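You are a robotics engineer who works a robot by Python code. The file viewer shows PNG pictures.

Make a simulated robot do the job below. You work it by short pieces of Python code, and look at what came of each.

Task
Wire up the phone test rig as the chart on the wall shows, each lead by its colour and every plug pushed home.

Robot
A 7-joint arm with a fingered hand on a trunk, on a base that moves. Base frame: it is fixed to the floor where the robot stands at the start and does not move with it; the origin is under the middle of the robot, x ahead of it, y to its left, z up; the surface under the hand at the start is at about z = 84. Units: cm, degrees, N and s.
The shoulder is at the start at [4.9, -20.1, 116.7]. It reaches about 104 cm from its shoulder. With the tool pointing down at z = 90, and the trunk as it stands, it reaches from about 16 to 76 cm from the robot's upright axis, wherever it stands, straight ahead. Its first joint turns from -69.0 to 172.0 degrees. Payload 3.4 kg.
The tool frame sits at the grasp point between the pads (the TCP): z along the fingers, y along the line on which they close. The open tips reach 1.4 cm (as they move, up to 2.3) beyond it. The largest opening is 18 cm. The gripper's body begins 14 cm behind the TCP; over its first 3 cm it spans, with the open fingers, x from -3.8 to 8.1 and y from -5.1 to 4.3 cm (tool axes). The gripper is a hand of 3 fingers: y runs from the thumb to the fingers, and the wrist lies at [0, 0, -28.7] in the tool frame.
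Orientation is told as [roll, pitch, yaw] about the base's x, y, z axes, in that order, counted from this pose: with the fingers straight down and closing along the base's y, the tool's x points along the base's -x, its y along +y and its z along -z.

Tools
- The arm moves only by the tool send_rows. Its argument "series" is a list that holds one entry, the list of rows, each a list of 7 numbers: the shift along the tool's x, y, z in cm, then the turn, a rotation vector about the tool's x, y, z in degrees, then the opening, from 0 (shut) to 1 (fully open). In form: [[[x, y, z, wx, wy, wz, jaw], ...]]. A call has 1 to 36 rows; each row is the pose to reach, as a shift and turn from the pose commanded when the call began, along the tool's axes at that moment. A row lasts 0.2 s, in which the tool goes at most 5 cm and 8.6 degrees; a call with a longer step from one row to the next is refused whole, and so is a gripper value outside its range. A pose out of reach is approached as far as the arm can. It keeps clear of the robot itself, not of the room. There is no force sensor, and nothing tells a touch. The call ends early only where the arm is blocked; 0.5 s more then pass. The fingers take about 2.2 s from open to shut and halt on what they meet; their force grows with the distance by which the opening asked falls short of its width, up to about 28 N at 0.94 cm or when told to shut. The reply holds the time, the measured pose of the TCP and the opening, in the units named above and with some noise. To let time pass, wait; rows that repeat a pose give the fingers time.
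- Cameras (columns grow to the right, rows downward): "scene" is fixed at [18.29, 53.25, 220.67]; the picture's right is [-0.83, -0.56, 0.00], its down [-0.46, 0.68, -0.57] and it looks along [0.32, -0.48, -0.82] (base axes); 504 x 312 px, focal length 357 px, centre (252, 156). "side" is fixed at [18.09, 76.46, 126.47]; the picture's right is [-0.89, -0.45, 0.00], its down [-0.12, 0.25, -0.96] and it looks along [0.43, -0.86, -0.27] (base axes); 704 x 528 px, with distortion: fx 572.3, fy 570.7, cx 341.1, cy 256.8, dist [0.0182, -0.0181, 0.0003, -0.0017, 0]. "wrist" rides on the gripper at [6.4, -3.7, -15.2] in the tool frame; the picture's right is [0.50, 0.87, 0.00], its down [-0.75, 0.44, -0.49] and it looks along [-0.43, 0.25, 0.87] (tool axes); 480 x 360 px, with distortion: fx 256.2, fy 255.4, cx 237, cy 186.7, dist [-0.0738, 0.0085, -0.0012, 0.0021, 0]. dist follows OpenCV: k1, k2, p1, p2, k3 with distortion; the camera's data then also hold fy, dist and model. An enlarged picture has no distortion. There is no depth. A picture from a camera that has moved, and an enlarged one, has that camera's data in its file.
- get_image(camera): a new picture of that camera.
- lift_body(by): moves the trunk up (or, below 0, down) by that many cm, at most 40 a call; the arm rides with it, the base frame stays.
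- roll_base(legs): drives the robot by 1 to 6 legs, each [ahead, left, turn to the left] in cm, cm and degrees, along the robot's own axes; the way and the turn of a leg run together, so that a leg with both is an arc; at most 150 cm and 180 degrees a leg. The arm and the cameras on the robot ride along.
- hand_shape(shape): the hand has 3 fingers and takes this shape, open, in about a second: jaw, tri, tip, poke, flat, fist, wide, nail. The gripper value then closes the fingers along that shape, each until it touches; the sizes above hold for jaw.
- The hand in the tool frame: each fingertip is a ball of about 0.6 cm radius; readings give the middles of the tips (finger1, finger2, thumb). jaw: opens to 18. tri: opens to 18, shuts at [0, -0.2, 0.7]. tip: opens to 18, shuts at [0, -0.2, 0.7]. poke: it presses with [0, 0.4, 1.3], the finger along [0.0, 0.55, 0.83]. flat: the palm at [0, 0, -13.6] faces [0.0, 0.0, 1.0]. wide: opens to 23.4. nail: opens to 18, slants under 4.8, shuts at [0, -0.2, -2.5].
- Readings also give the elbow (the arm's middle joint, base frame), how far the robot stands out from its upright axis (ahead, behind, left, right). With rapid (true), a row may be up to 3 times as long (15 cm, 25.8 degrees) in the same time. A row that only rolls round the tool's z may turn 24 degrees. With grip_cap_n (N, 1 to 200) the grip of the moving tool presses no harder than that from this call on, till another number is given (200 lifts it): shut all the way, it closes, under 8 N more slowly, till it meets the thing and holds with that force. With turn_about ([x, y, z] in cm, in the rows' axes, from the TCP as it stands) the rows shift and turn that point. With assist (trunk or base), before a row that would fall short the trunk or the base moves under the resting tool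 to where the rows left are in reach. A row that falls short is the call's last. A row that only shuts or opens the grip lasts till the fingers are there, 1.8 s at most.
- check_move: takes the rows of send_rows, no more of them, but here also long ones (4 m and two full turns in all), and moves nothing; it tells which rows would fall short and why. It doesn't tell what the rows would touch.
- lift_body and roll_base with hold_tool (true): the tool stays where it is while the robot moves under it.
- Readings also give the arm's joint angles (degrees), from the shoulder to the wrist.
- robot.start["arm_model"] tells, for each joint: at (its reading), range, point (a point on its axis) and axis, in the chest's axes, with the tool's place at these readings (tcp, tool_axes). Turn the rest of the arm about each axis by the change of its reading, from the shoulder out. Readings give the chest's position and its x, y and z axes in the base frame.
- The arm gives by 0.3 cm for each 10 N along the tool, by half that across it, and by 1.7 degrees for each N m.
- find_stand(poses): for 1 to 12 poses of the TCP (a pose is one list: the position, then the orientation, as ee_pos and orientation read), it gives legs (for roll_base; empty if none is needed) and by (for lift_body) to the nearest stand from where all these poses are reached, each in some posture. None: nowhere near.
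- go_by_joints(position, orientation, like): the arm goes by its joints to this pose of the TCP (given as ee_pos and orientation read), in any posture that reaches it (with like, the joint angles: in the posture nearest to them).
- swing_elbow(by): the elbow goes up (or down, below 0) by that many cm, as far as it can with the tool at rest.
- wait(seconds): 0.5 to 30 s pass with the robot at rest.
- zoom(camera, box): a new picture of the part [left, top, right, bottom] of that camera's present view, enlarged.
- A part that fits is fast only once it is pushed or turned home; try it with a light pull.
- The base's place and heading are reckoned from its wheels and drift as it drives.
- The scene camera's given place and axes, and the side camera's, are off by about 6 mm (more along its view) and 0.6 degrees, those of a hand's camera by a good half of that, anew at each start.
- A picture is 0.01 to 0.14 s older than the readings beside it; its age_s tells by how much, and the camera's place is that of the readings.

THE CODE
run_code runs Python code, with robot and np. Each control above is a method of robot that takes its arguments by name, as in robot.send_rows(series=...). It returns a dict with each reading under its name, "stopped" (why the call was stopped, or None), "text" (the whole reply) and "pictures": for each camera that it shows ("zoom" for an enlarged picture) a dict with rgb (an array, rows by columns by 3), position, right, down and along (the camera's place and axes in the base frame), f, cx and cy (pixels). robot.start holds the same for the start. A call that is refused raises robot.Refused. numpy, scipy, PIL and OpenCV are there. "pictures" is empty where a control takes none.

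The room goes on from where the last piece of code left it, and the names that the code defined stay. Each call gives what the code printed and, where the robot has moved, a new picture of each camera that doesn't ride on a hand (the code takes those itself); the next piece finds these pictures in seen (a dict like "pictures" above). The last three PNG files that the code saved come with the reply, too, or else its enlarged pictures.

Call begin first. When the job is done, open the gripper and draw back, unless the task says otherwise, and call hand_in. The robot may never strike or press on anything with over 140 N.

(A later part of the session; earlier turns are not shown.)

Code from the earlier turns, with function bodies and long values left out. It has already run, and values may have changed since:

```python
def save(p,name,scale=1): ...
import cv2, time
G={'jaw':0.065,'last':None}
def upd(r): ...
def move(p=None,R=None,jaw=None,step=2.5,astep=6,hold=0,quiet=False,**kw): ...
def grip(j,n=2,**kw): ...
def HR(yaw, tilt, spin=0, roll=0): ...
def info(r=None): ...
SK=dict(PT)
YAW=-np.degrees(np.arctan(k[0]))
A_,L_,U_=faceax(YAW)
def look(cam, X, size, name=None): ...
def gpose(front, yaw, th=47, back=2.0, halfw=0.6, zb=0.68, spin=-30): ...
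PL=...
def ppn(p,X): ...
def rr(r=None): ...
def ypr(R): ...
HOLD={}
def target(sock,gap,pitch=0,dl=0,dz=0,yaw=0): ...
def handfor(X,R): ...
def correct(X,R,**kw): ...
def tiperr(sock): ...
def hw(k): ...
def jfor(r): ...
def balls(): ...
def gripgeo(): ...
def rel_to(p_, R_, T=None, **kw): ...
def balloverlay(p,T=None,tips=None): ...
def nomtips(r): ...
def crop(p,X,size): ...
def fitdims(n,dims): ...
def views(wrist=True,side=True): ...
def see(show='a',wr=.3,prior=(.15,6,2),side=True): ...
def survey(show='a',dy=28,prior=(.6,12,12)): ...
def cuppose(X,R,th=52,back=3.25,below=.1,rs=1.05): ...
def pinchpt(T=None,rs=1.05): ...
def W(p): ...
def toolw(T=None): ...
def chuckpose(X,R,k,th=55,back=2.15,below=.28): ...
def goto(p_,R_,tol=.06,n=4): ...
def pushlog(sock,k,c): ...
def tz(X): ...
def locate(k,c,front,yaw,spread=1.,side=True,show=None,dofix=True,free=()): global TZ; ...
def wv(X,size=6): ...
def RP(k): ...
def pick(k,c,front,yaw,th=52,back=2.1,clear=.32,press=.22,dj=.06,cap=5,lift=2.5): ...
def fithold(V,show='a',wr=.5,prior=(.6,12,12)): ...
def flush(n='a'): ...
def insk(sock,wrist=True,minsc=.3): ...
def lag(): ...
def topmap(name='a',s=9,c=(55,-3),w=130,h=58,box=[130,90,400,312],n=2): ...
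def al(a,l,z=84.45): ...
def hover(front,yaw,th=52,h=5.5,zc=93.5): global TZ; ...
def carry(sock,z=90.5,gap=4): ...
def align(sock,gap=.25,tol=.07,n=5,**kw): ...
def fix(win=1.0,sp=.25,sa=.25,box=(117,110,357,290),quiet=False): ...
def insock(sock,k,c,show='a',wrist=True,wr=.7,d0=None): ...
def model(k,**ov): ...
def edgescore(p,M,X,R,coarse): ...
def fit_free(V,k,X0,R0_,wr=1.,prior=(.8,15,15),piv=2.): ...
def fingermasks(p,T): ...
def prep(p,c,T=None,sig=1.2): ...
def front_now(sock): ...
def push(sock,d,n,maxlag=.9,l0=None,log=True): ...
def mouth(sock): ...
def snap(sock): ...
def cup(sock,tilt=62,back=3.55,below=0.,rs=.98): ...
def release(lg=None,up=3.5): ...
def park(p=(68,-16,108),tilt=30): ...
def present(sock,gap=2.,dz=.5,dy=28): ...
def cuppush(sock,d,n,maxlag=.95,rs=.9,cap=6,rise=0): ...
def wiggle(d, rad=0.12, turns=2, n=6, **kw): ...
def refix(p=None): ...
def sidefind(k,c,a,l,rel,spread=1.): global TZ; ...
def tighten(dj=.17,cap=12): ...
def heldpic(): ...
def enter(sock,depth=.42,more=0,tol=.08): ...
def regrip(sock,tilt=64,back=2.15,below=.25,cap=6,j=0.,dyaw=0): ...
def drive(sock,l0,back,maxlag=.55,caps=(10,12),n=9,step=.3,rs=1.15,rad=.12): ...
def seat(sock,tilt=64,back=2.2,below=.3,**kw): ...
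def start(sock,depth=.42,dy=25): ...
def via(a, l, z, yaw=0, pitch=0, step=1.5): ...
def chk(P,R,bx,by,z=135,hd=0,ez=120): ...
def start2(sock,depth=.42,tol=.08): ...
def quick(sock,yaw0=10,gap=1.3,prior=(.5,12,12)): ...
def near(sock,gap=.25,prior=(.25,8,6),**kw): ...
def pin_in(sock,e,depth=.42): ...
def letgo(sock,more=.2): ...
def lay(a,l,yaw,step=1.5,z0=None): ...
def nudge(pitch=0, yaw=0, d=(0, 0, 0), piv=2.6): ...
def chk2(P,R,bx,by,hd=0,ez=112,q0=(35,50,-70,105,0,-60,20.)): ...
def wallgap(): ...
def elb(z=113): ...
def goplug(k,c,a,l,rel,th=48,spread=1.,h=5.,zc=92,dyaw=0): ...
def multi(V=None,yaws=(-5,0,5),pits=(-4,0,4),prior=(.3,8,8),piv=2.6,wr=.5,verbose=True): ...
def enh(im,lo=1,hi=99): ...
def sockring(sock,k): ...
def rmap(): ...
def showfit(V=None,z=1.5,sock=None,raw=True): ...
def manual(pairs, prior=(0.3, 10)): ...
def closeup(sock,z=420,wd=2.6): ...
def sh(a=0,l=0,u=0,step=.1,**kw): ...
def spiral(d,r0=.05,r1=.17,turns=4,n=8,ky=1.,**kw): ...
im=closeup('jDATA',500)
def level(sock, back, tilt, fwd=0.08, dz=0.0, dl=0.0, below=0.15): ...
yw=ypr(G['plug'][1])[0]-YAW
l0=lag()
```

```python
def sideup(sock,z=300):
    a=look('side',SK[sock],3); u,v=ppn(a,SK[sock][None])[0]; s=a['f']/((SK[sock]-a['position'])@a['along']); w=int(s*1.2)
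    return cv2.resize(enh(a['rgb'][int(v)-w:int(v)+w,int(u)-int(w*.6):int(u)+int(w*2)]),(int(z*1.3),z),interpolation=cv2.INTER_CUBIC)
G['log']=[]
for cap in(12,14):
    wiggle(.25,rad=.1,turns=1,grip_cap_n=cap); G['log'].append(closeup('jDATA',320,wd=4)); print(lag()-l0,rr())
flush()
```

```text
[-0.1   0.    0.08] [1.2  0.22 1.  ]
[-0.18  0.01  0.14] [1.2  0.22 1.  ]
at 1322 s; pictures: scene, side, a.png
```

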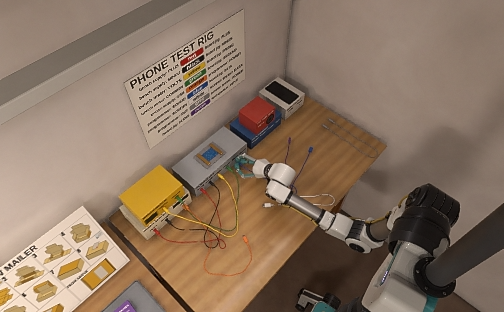

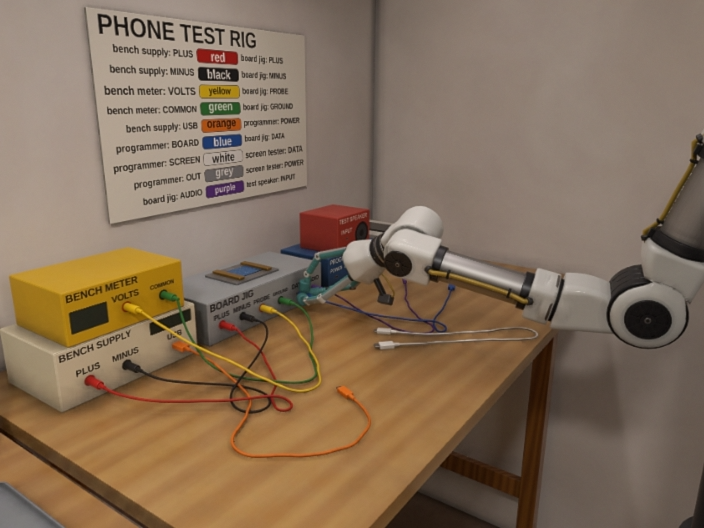

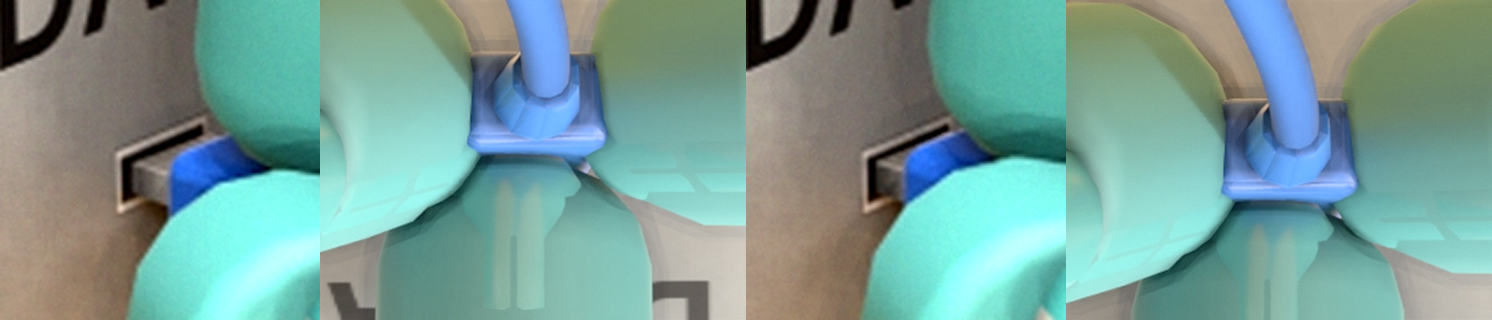

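```python
G['log']=[]
for i,cap in enumerate((15,15,15)):
    if i==0: sh(0,0,-.1)
    wiggle(.25,rad=.1,turns=1,grip_cap_n=cap); im=closeup('jDATA',320,wd=4); G['log'].append(im); lg=lag()-l0; print(lg,rr())
    if lg[0]<-.55: break
flush()
```

```text
[-0.37  0.04  0.11] [1.21 0.2  1.  ]
[-0.31  0.01  0.16] [1.2  0.21 1.  ]
[-0.43  0.01  0.21] [1.2  0.29 1.11]
at 1330 s; pictures: scene, side, a.png
```

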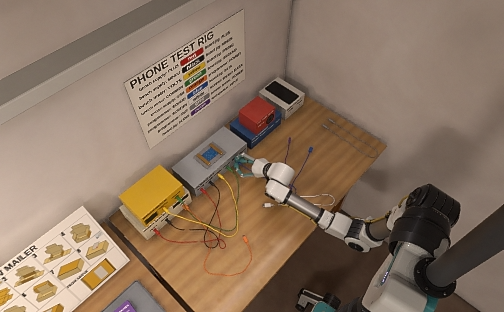

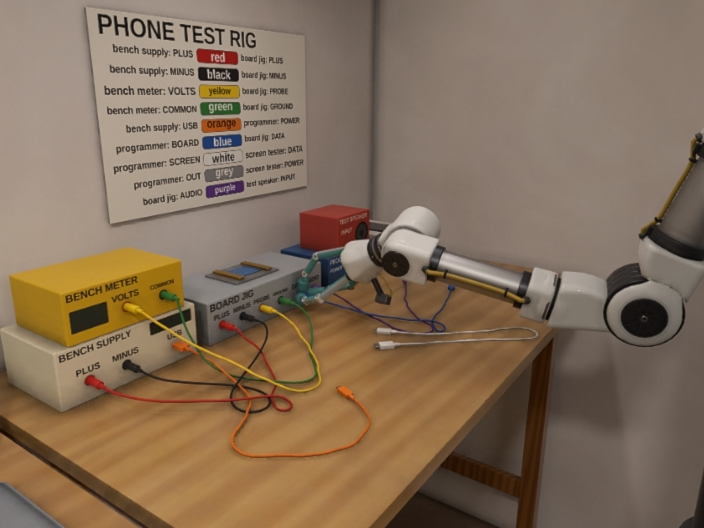

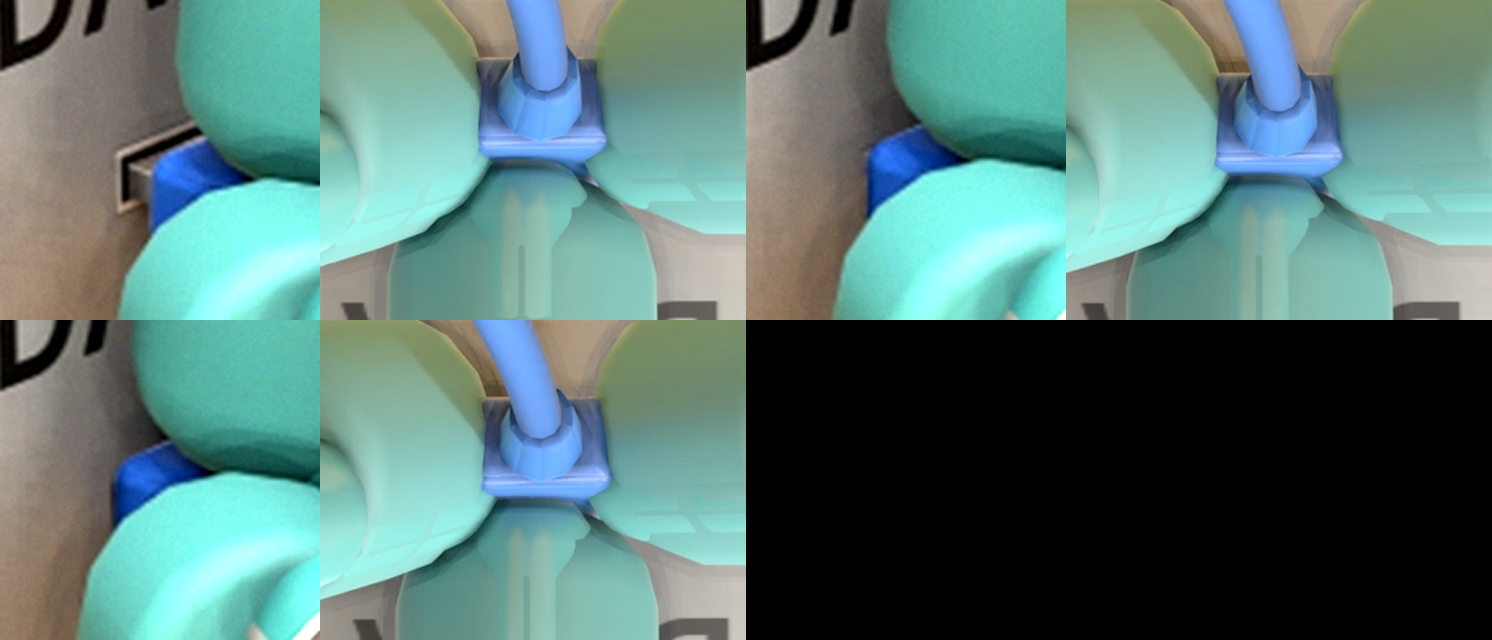

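```python
G['log']=[]; wiggle(.2,rad=.08,turns=1); G['log'].append(sideup('jDATA',230)); G['Tn']=fix(quiet=True)[0]; lg=lag()-l0; print(lg,rr())
release(lg); g=insk('jDATA'); G['log'].append(sideup('jDATA',230)); flush()
```

```text
[-0.56 -0.01  0.22] [1.24 0.17 1.11]
jDATA gap 0.00 (depth 0.66) yaw -0.7 pitch 2.5 roll 0.0 off [0.03 0.  ] [0.76, 0.66] [1.07, 1.09]
at 1338 s; pictures: scene, side, a.png
```

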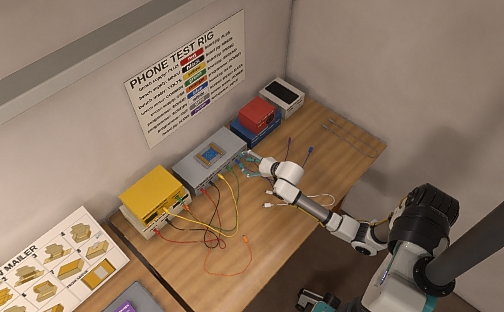

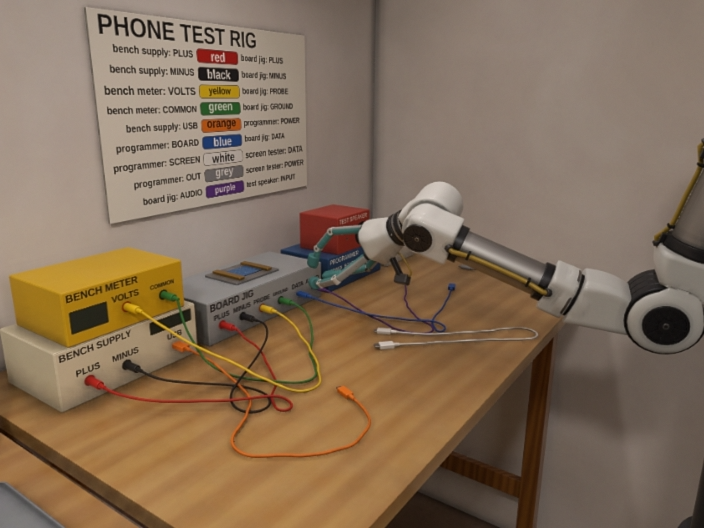

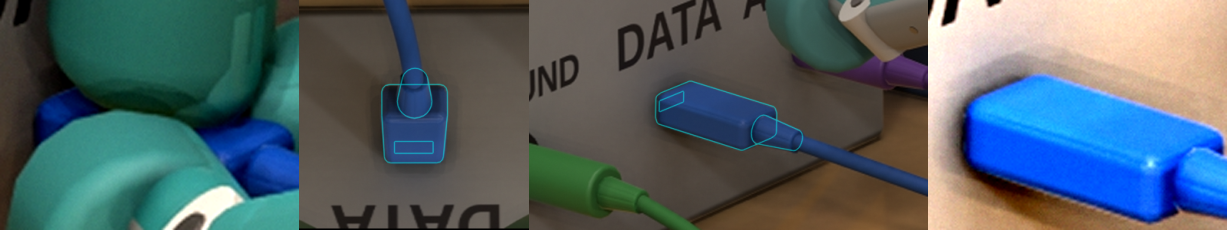

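```python
move(G['p']-A_*3+[0,0,4],quiet=True); upd(robot.swing_elbow(by=10)); move(al(62,18,106),HR(YAW+10,42,-30),step=3,quiet=True); info(); rmap()
```

```text
[40.2, 15.8, -54.1, 117.2, 7.7, -102.3, -4.0] el [29.34, -17.37, 106.58] out [65.7, 26.9, 26.4, 35.8] base [1.2, 10.51, 0.5] ch [1.48, 10.12, 134.69]
at 1343 s; pictures: scene, side, a.png
```

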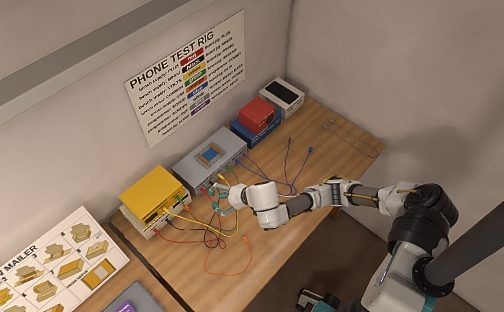

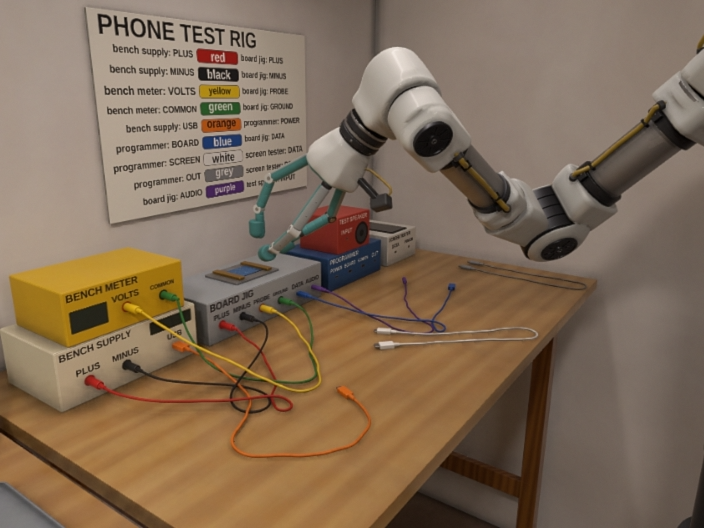

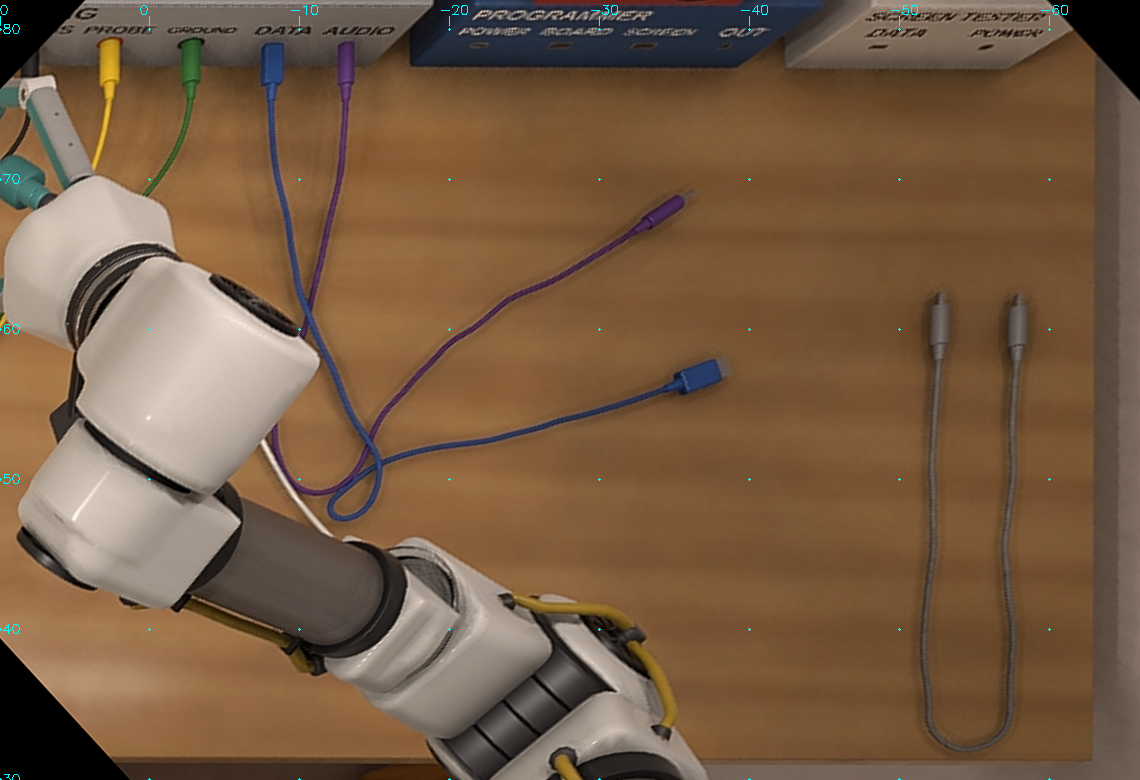

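```python
TZ=83.87; p_,R_=gpose(al(57.3,-38,84.3),YAW-72,th=50); print(chk2(p_,R_,1.5,10,q0=G['last']['joint angles']))
move(al(60,-20,100),HR(YAW-25,46,-30),step=3,quiet=True); info()
f,y=goplug('A','blue',57.3,-38,-72,th=50,spread=1.2,zc=94)
```

```text
(array([  24.,   52.,  -55.,   97.,    9., -100.,   62.]), 0.0, array([ 15., -38., 112.]))
[9.2, 46.4, -27.0, 128.4, 1.9, -94.2, 11.4] el [10.83, -36.5, 107.53] out [57.3, 27.0, 26.4, 55.9] base [1.18, 10.51, 0.5] ch [1.42, 9.86, 134.68]
side: a,l 57.8 -37.9 rel yaw -68.5 score 0.86
[10.8, 37.8, -24.1, 100.5, -11.3, -101.8, 35.2] el [12.18, -31.93, 104.66] out [55.1, 27.0, 26.4, 57.6] base [1.19, 10.51, 0.5] ch [1.43, 9.69, 134.66]
wall gap 24.7
plug [ 51.48 -46.2   84.36] (a,l 57.8 -38.0) yaw -77.1 score 0.88 {}
at 1349 s; pictures: scene, side, a.png
```

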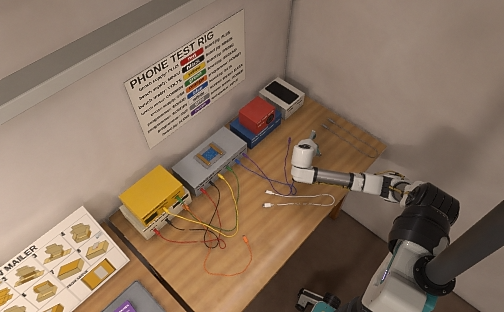

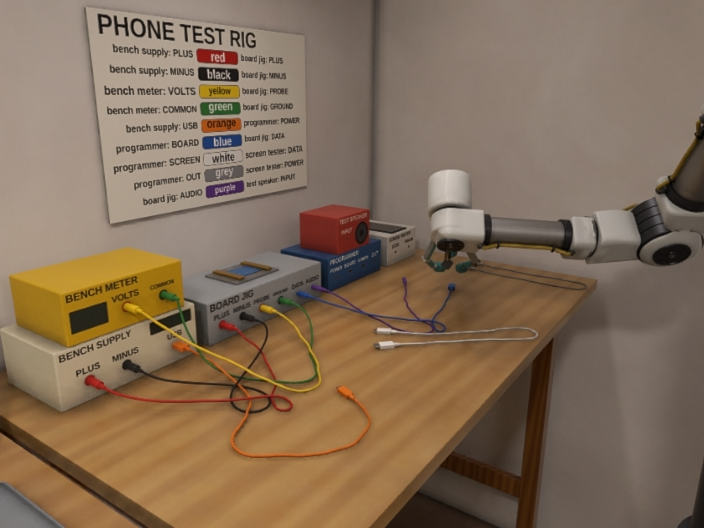

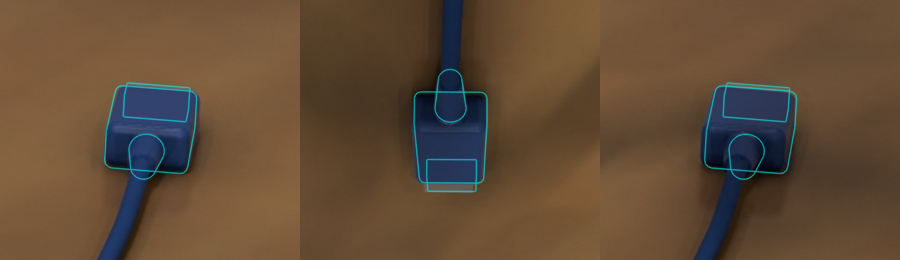

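```python
pick('A','blue',f,y,th=50,back=2.05,press=.3,dj=.1,cap=5,lift=1.5); ims=G['pics'][-2:]
via(63,-36,90.5,yaw=-52,step=2); via(74,-30,90,yaw=-15,step=2); quick('pBOARD',yaw0=0,gap=1.,prior=(.4,12,8)); tiperr('pBOARD'); save(showfit(sock='pBOARD'),'a.png'); info()
```

```text
centre -0.38 axial -0.22 yaw -1.2 sc 1.02; ez 0.01 down [0.14 0.08 0.38] [0.73 2.93 0.73] [1.83 2.04 2.  ]
closed [1.46 0.64 1.28] lifted [1.58 1.02 1.58]
via 63 -36 90.5 [1.58 1.02 1.58]
via 74 -30 90 [1.58 1.02 1.58]
  in hand [-0.44 -0.05  0.02] [ 1.57 -1.41] ypr [-1.08  1.63 -0.29] [0.85, 0.31]
  pinch 1.59 behind, 0.23 above axis; top tip 0.50 behind, 1.68 above; lean 46.4
  tip depth,left,up [-1.18 -0.06  0.04] r [1.58 1.02 1.58]
[16.9, 54.2, -34.9, 93.3, 19.1, -41.8, -10.2] el [13.13, -39.6, 112.17] out [70.6, 27.0, 26.4, 59.2] base [1.19, 10.51, 0.5] ch [1.5, 9.76, 134.57]
at 1364 s; pictures: scene, side, a.png
```

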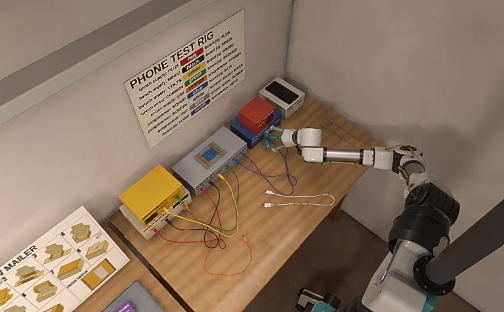

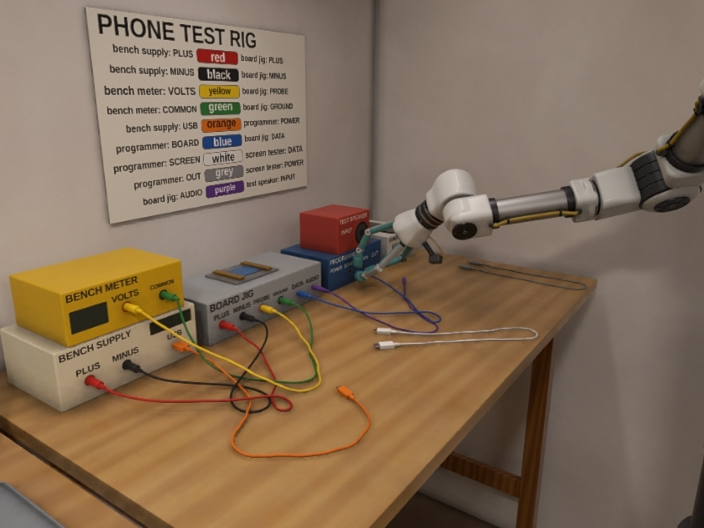

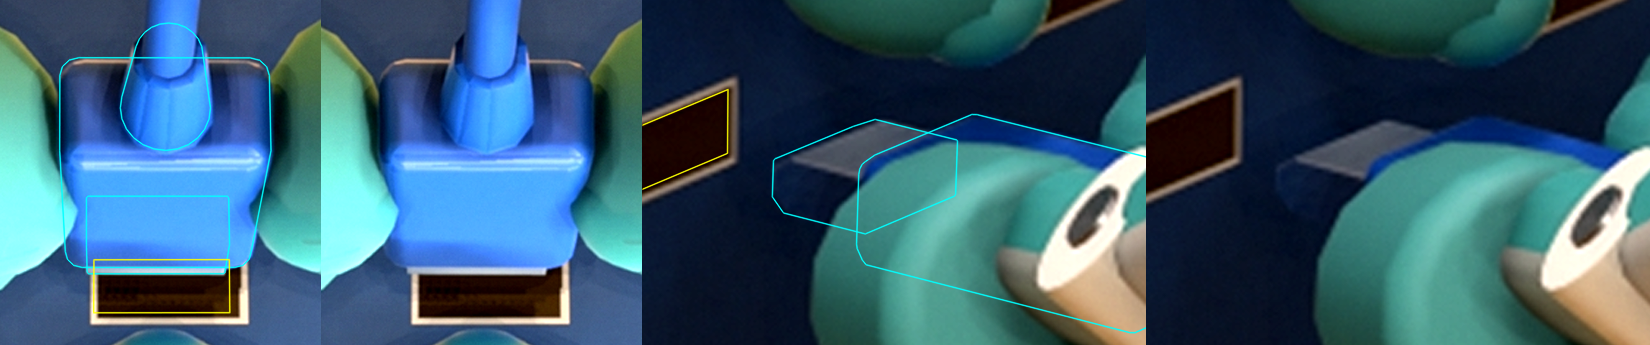

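```python
correct(*target('pBOARD',.2,dl=.08,dz=.04),astep=5); see(None,wr=.5,prior=(.15,6,4)); e=tiperr('pBOARD'); im1=showfit(sock='pBOARD',z=1.1)
sh(-e[0]-.08,(.08-e[1])*.8,(.04-e[2])*.8); spiral(.36,r0=.04,r1=.11,turns=2); G['V']=views(); e=tiperr('pBOARD'); G['log']=[im1,showfit(sock='pBOARD',z=1.1)]; flush()
```

```text
in hand [-0.    0.01  0.01] [-0.13 -0.5 ] ypr [-0.55 -0.22  0.2 ] [0.79, 0.36]
  tip depth,left,up [-0.18  0.17  0.13] r [1.58 1.02 1.58]
  tip depth,left,up [0.24 0.06 0.15] r [1.48 0.92 1.41]
at 1369 s; pictures: scene, side, a.png
```

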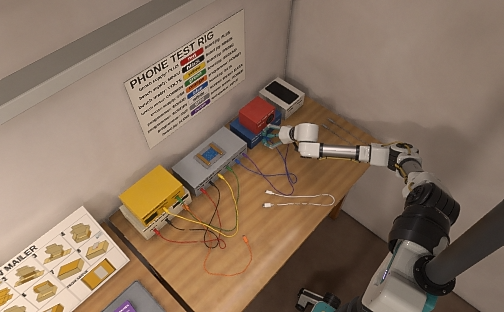

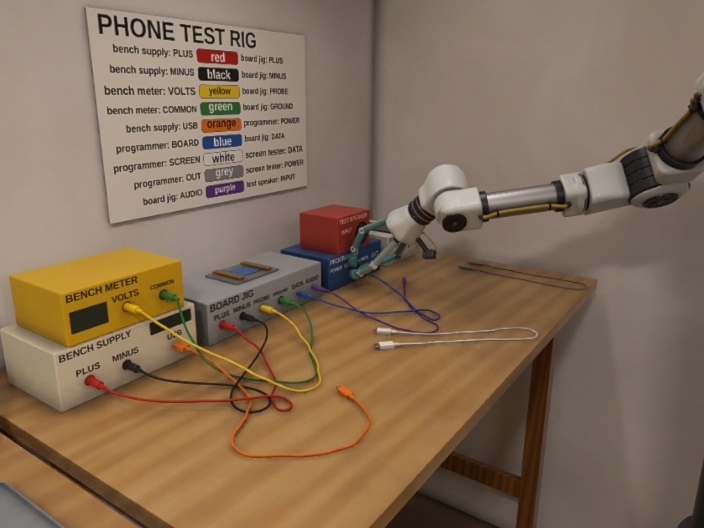

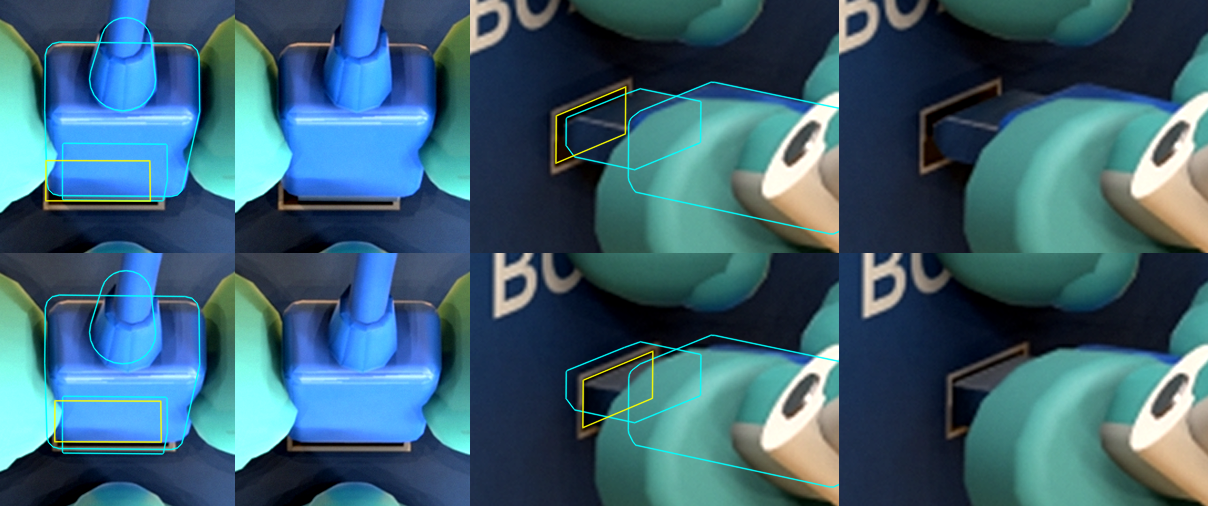

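```python
grip(jfor(2.3),grip_cap_n=200); G['log']=[]; g=insk('pBOARD'); G['log']=[closeup('pBOARD',300,wd=4)]+G['log']; flush()
```

```text
pBOARD gap 0.85 (depth 0.05) yaw -7.4 pitch 20.6 roll -2.9 off [ 0.09 -0.01] [1.35, 0.46] [0.08, 0.07]
at 1371 s; pictures: scene, side, a.png
```

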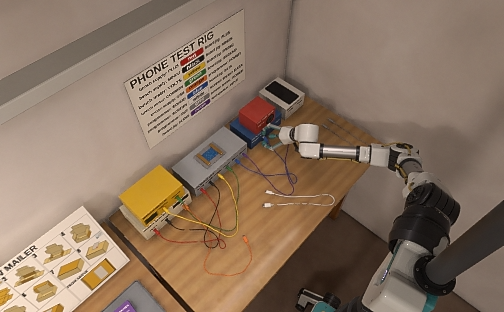

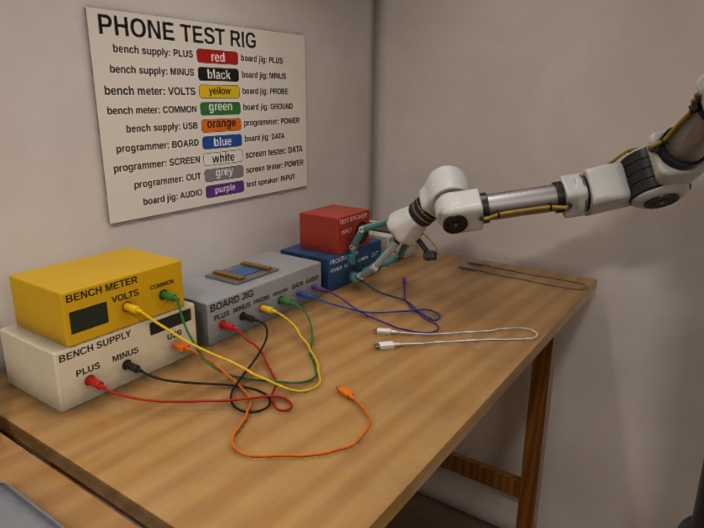

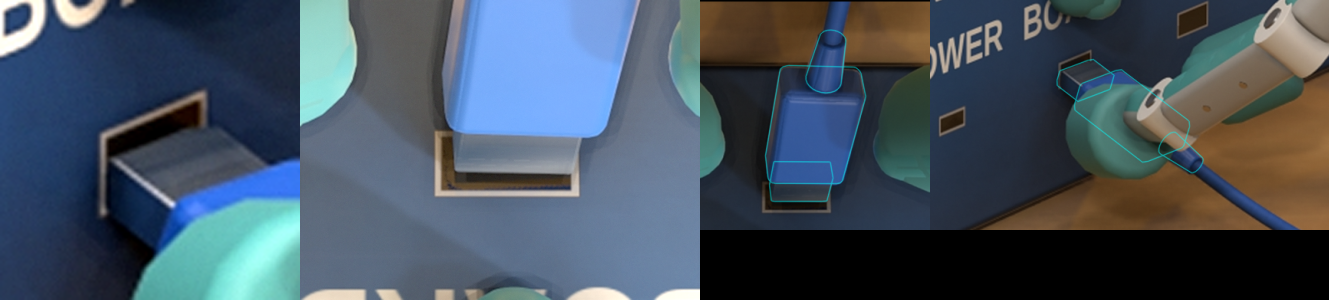

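```python
def useat1(sock,tilt=59,back=2.1,below=.15,tilt2=58):
    global l0
    G['log']=[]; yw=ypr(G['plug'][1])[0]-YAW
    regrip(sock,tilt=tilt,back=back,below=below,cap=7,j=0.,dyaw=yw); G['log']=[closeup(sock,300,wd=4.5)]
    level(sock,back,tilt2,below=below); G['log'].append(closeup(sock,300,wd=4.5)); print(rr()); l0=lag()
def useat2(sock,caps,step=.25,maxlag=.55,rad=.1):
    for cap in caps:
        wiggle(step,rad=rad,turns=1,grip_cap_n=cap); G['log'].append(closeup(sock,300,wd=4.5)); lg=lag()-l0; print(lg,rr())
        if lg[0]<-maxlag: break
    return lg
useat1('pBOARD',tilt=58); lg=useat2('pBOARD',(12,14)); flush()
```

```text
regrip (array([0.03, 0.03, 0.01]), 4) [1.5 0.8 1.3]
[1.56 0.6  1.3 ]
[-0.02  0.01  0.07] [1.41 0.13 1.3 ]
[-0.13  0.01  0.08] [1.38 0.15 1.3 ]
at 1382 s; pictures: scene, side, a.png
```

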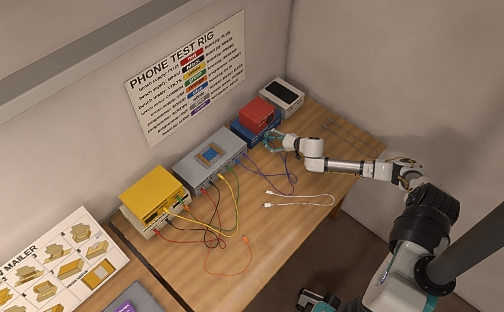

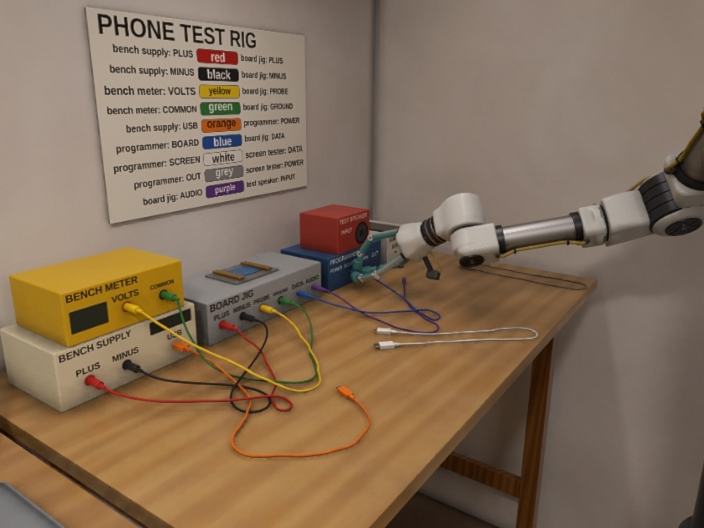

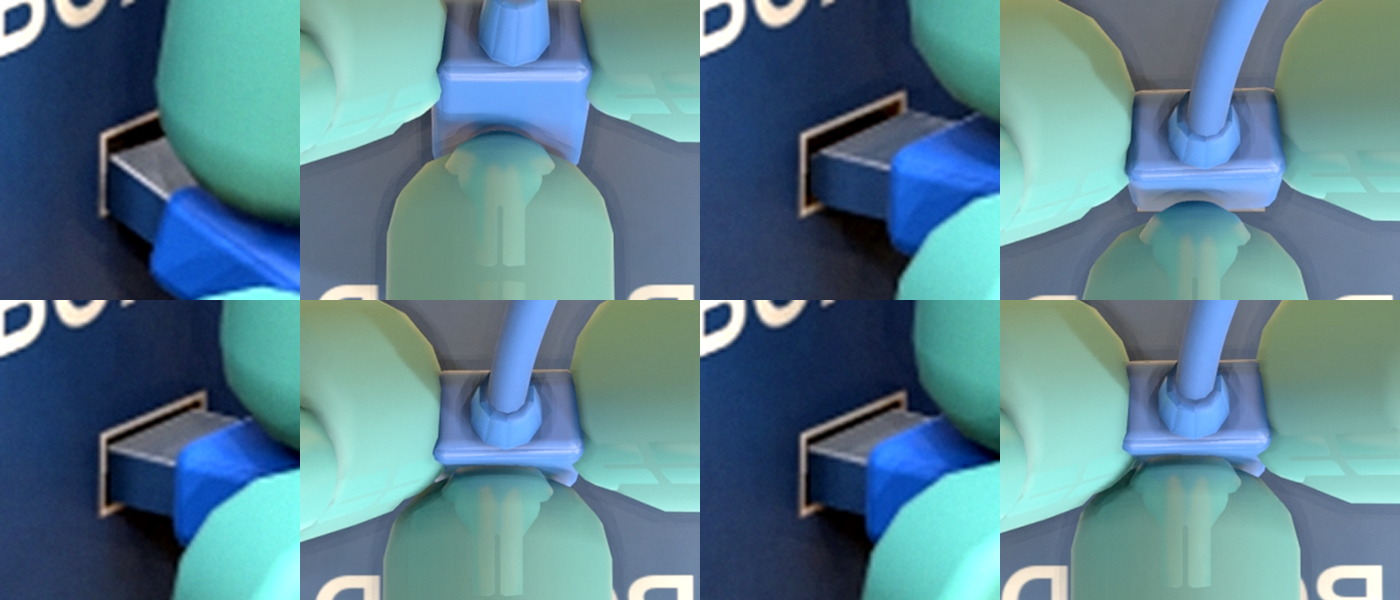

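```python
def useat2(sock,caps,step=.25,maxlag=.55,rad=.1):
    for cap in caps:
        wiggle(step,rad=rad,turns=1,grip_cap_n=cap); G['Tn']=fix(quiet=True)[0]; G['log'].append(sideup(sock,230)); lg=lag()-l0; print(lg,rr())
        if lg[0]<-maxlag: break
    return lg
G['log']=[]; lg=useat2('pBOARD',(15,16,17,18,18),maxlag=.6); flush()
```

```text
[-0.25  0.06  0.13] [1.38 0.15 1.3 ]
[-0.31  0.09  0.16] [1.38 0.16 1.3 ]
[-0.21  0.06  0.14] [1.38 0.09 1.3 ]
[-0.39  0.07  0.16] [1.38 0.15 1.3 ]
[-0.6   0.09  0.16] [1.38 0.15 1.3 ]
at 1392 s; pictures: scene, side, a.png
```

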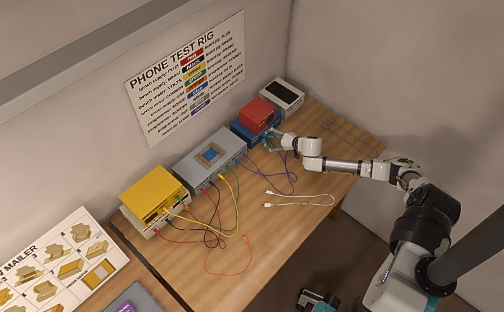

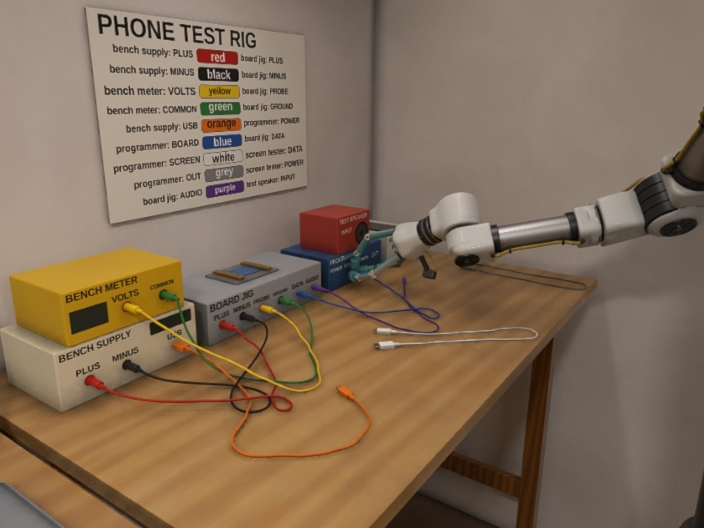

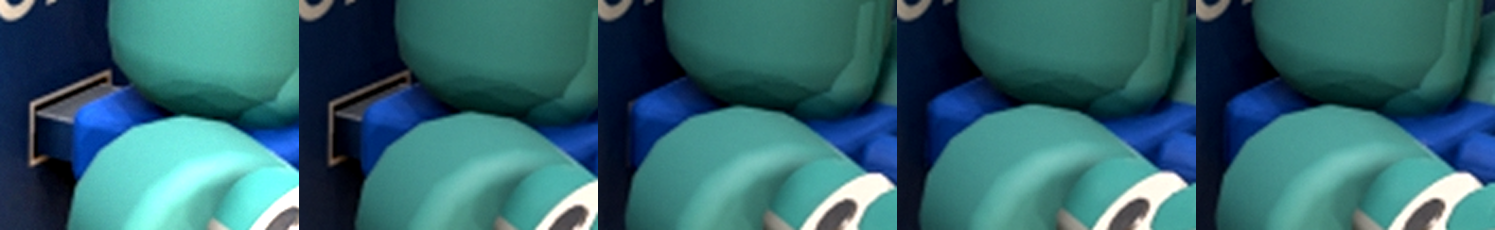

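```python
G['log']=[]; release(lg); g=insk('pBOARD'); G['log'].append(sideup('pBOARD',230)); L0=list(G['log'])
move(G['p']-A_*3+[0,0,4],quiet=True)
f,y=goplug('aud','purple',68.5,-35.5,-56,th=52,spread=1.5,zc=94,h=6); G['log']=L0+[G['sf']]+G['pics']; flush()
```

```text
pBOARD gap 0.03 (depth 0.87) yaw -1.4 pitch -0.0 roll -1.8 off [0.04 0.01] [0.75, 0.69] [0.31, 0.12]
side: a,l 69.0 -35.5 rel yaw -59.9 score 0.95
[22.5, 32.0, -26.6, 85.7, -14.7, -90.6, 26.4] el [19.04, -28.62, 104.39] out [64.7, 26.9, 26.4, 56.8] base [1.19, 10.51, 0.5] ch [1.59, 9.89, 134.59]
wall gap 29.0
plug [ 62.9  -45.32  84.39] (a,l 69.0 -35.4) yaw -68.3 score 1.03 {}
at 1404 s; pictures: scene, side, a.png
```

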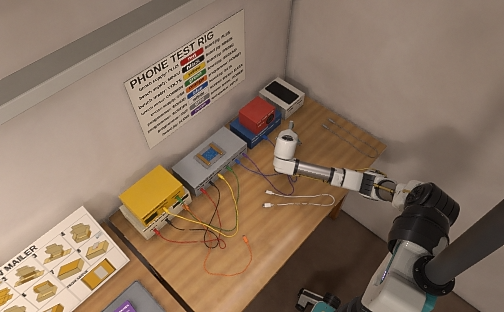

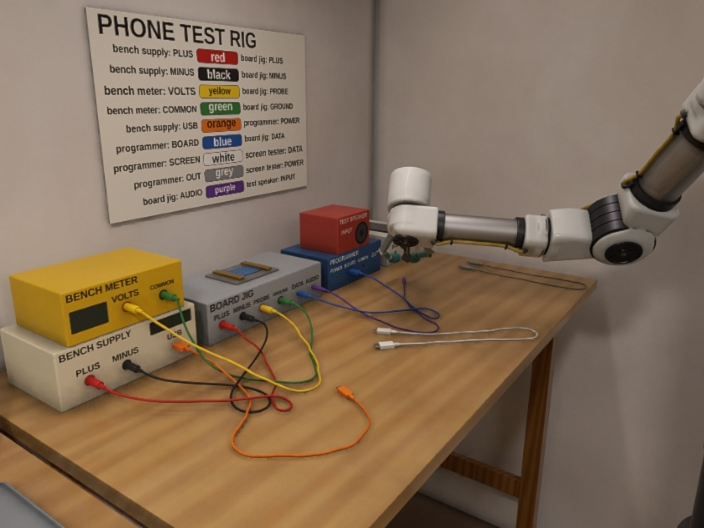

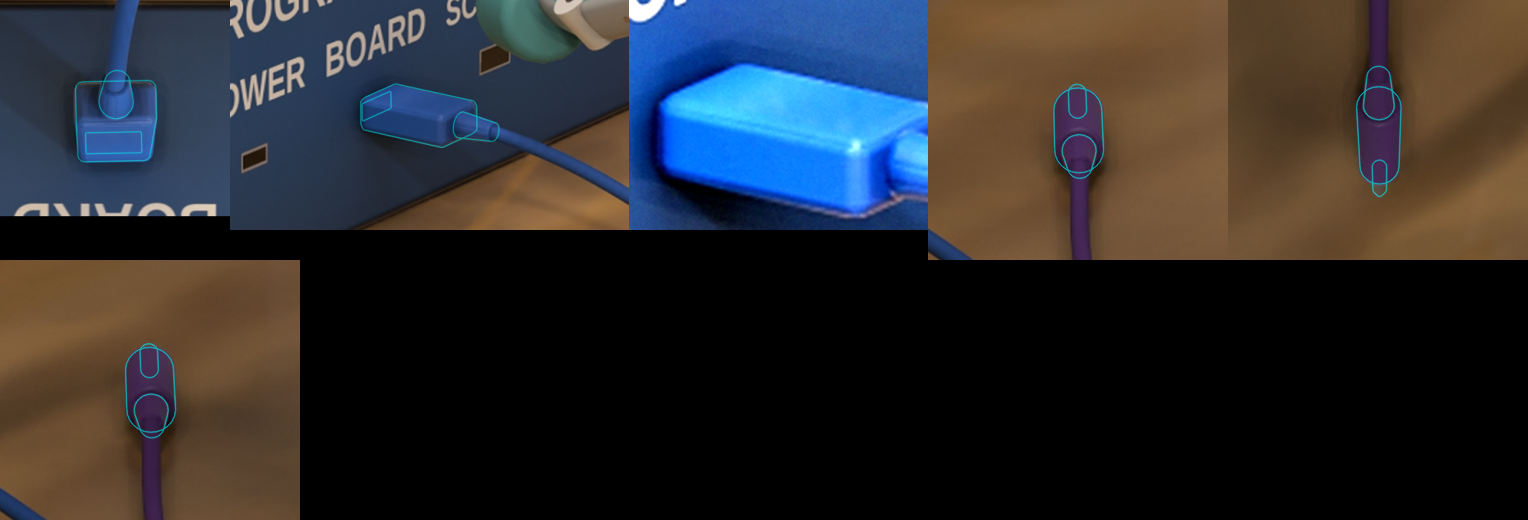

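```python
pick('aud','purple',f,y,th=52,back=1.85,press=.25,dj=.07,cap=2.5,lift=.9); ims=G['pics'][-2:]
via(73,-43,85.2,yaw=-58,step=1.6); ims.append(heldpic()); lay(72.5,-33,-15,step=1.6)
f,y=goplug('aud','purple',72.5,-33,-15,th=52,spread=2,zc=88,h=4.5); G['log']=ims+G['pics']; flush()
```

```text
centre -0.29 axial -0.18 yaw -0.3 sc 0.94; ez 0.04 down [0.25 0.09 0.44] [0.79 2.55 0.74] [1.64 1.53 1.41]
closed [1.26 0.7  0.87] lifted [1.13 0.78 1.02]
via 73 -43 85.2 [1.26 0.9  1.02]
via 72.5 -33 85.292 [1.26 0.9  1.02]
via 72.5 -33 84.542 [1.26 0.9  1.02]
side: a,l 72.5 -33.6 rel yaw -40.2 score 0.62
[17.7, 38.9, -28.3, 90.1, -8.9, -74.2, 18.5] el [15.52, -32.81, 105.85] out [66.6, 27.0, 26.4, 55.5] base [1.19, 10.5, 0.5] ch [1.58, 9.83, 134.76]
wall gap 24.4
plug [ 66.67 -43.97  84.39] (a,l 72.5 -33.5) yaw -48.7 score 0.93 {}
at 1423 s; pictures: scene, side, a.png
```

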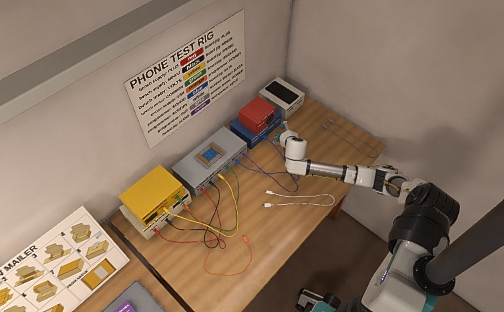

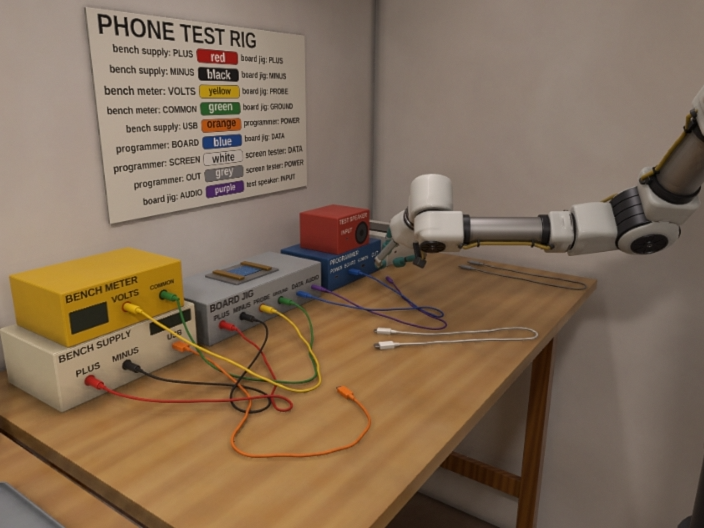

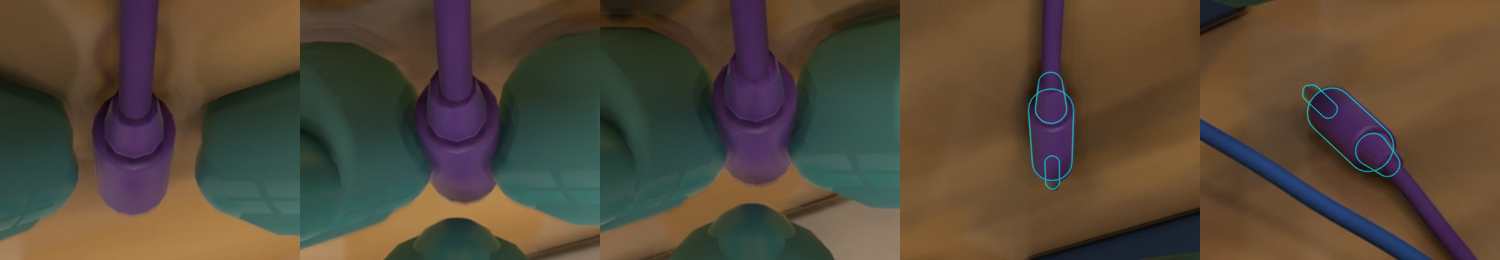

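```python
pick('aud','purple',f,y,th=52,back=1.9,press=.3,dj=.07,cap=2.5,lift=1.0); t0=G['last']['clock']
via(72.5,-29.5,90.5,yaw=-22,step=2.5); G['wide']=False; move(*handfor(*target('kINPUT',.7,dz=.05,dl=.08)),step=2,astep=6,quiet=True)
see(None,wr=.5,prior=(.3,8,8)); gripgeo(); tiperr('kINPUT'); save(showfit(sock='kINPUT'),'a.png'); print(G['last']['clock']-t0)
```

```text
centre -0.19 axial -0.25 yaw 0.0 sc 0.92; ez -0.08 down [0.27 0.28 0.31] [0.67 2.66 0.8 ] [1.6  1.64 1.47]
closed [1.04 0.67 1.01] lifted [1.12 0.81 1.12]
via 72.5 -29.5 90.5 [1.07 0.99 1.12]
  in hand [ 0.05 -0.17  0.15] [-3.28 -0.65] ypr [-0.53 -3.27 -0.02] [-0.01, -0.06]
  pinch 1.88 behind, 0.15 above axis; top tip 0.95 behind, 1.45 above; lean 53.3
  tip depth,left,up [-0.41  0.08 -0.02] r [1.11 1.09 1.12]
3.0
at 1433 s; pictures: scene, side, a.png
```

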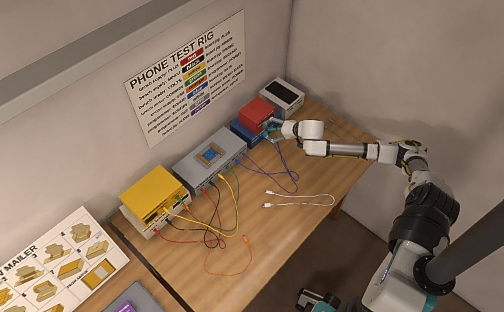

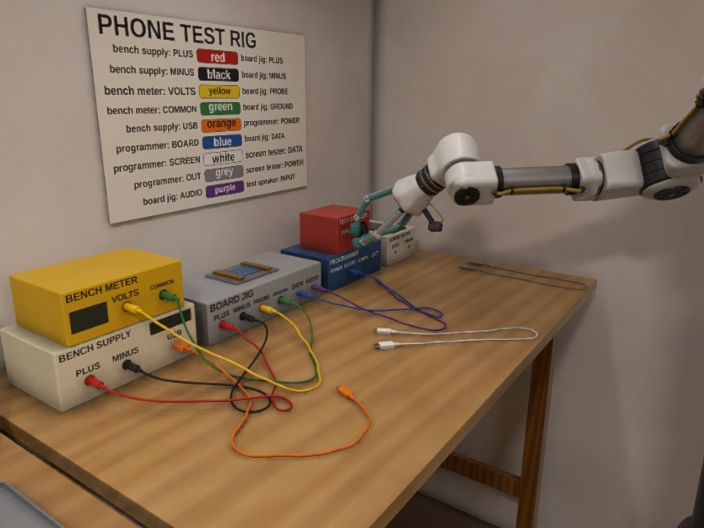

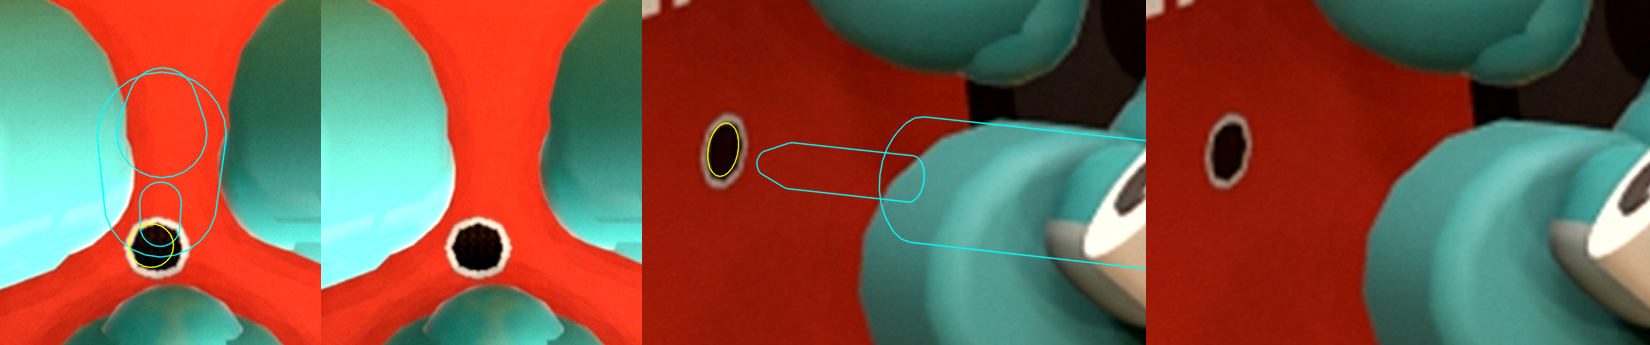

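```python
move(G['p']-A_*5+[0,0,3],quiet=True); move(al(66,8,108),HR(YAW-10,42,-30),step=3,quiet=True); info(); topmap(c=(60,-25),w=64,h=42,s=18,box=[230,110,370,230])
```

```text
[44.4, 20.9, -51.8, 114.4, 8.2, -109.8, 8.1] el [30.54, -20.63, 109.52] out [67.7, 26.9, 26.4, 39.4] base [1.19, 10.51, 0.5] ch [1.58, 10.17, 134.59]
at 1438 s; pictures: scene, side, a.png
```

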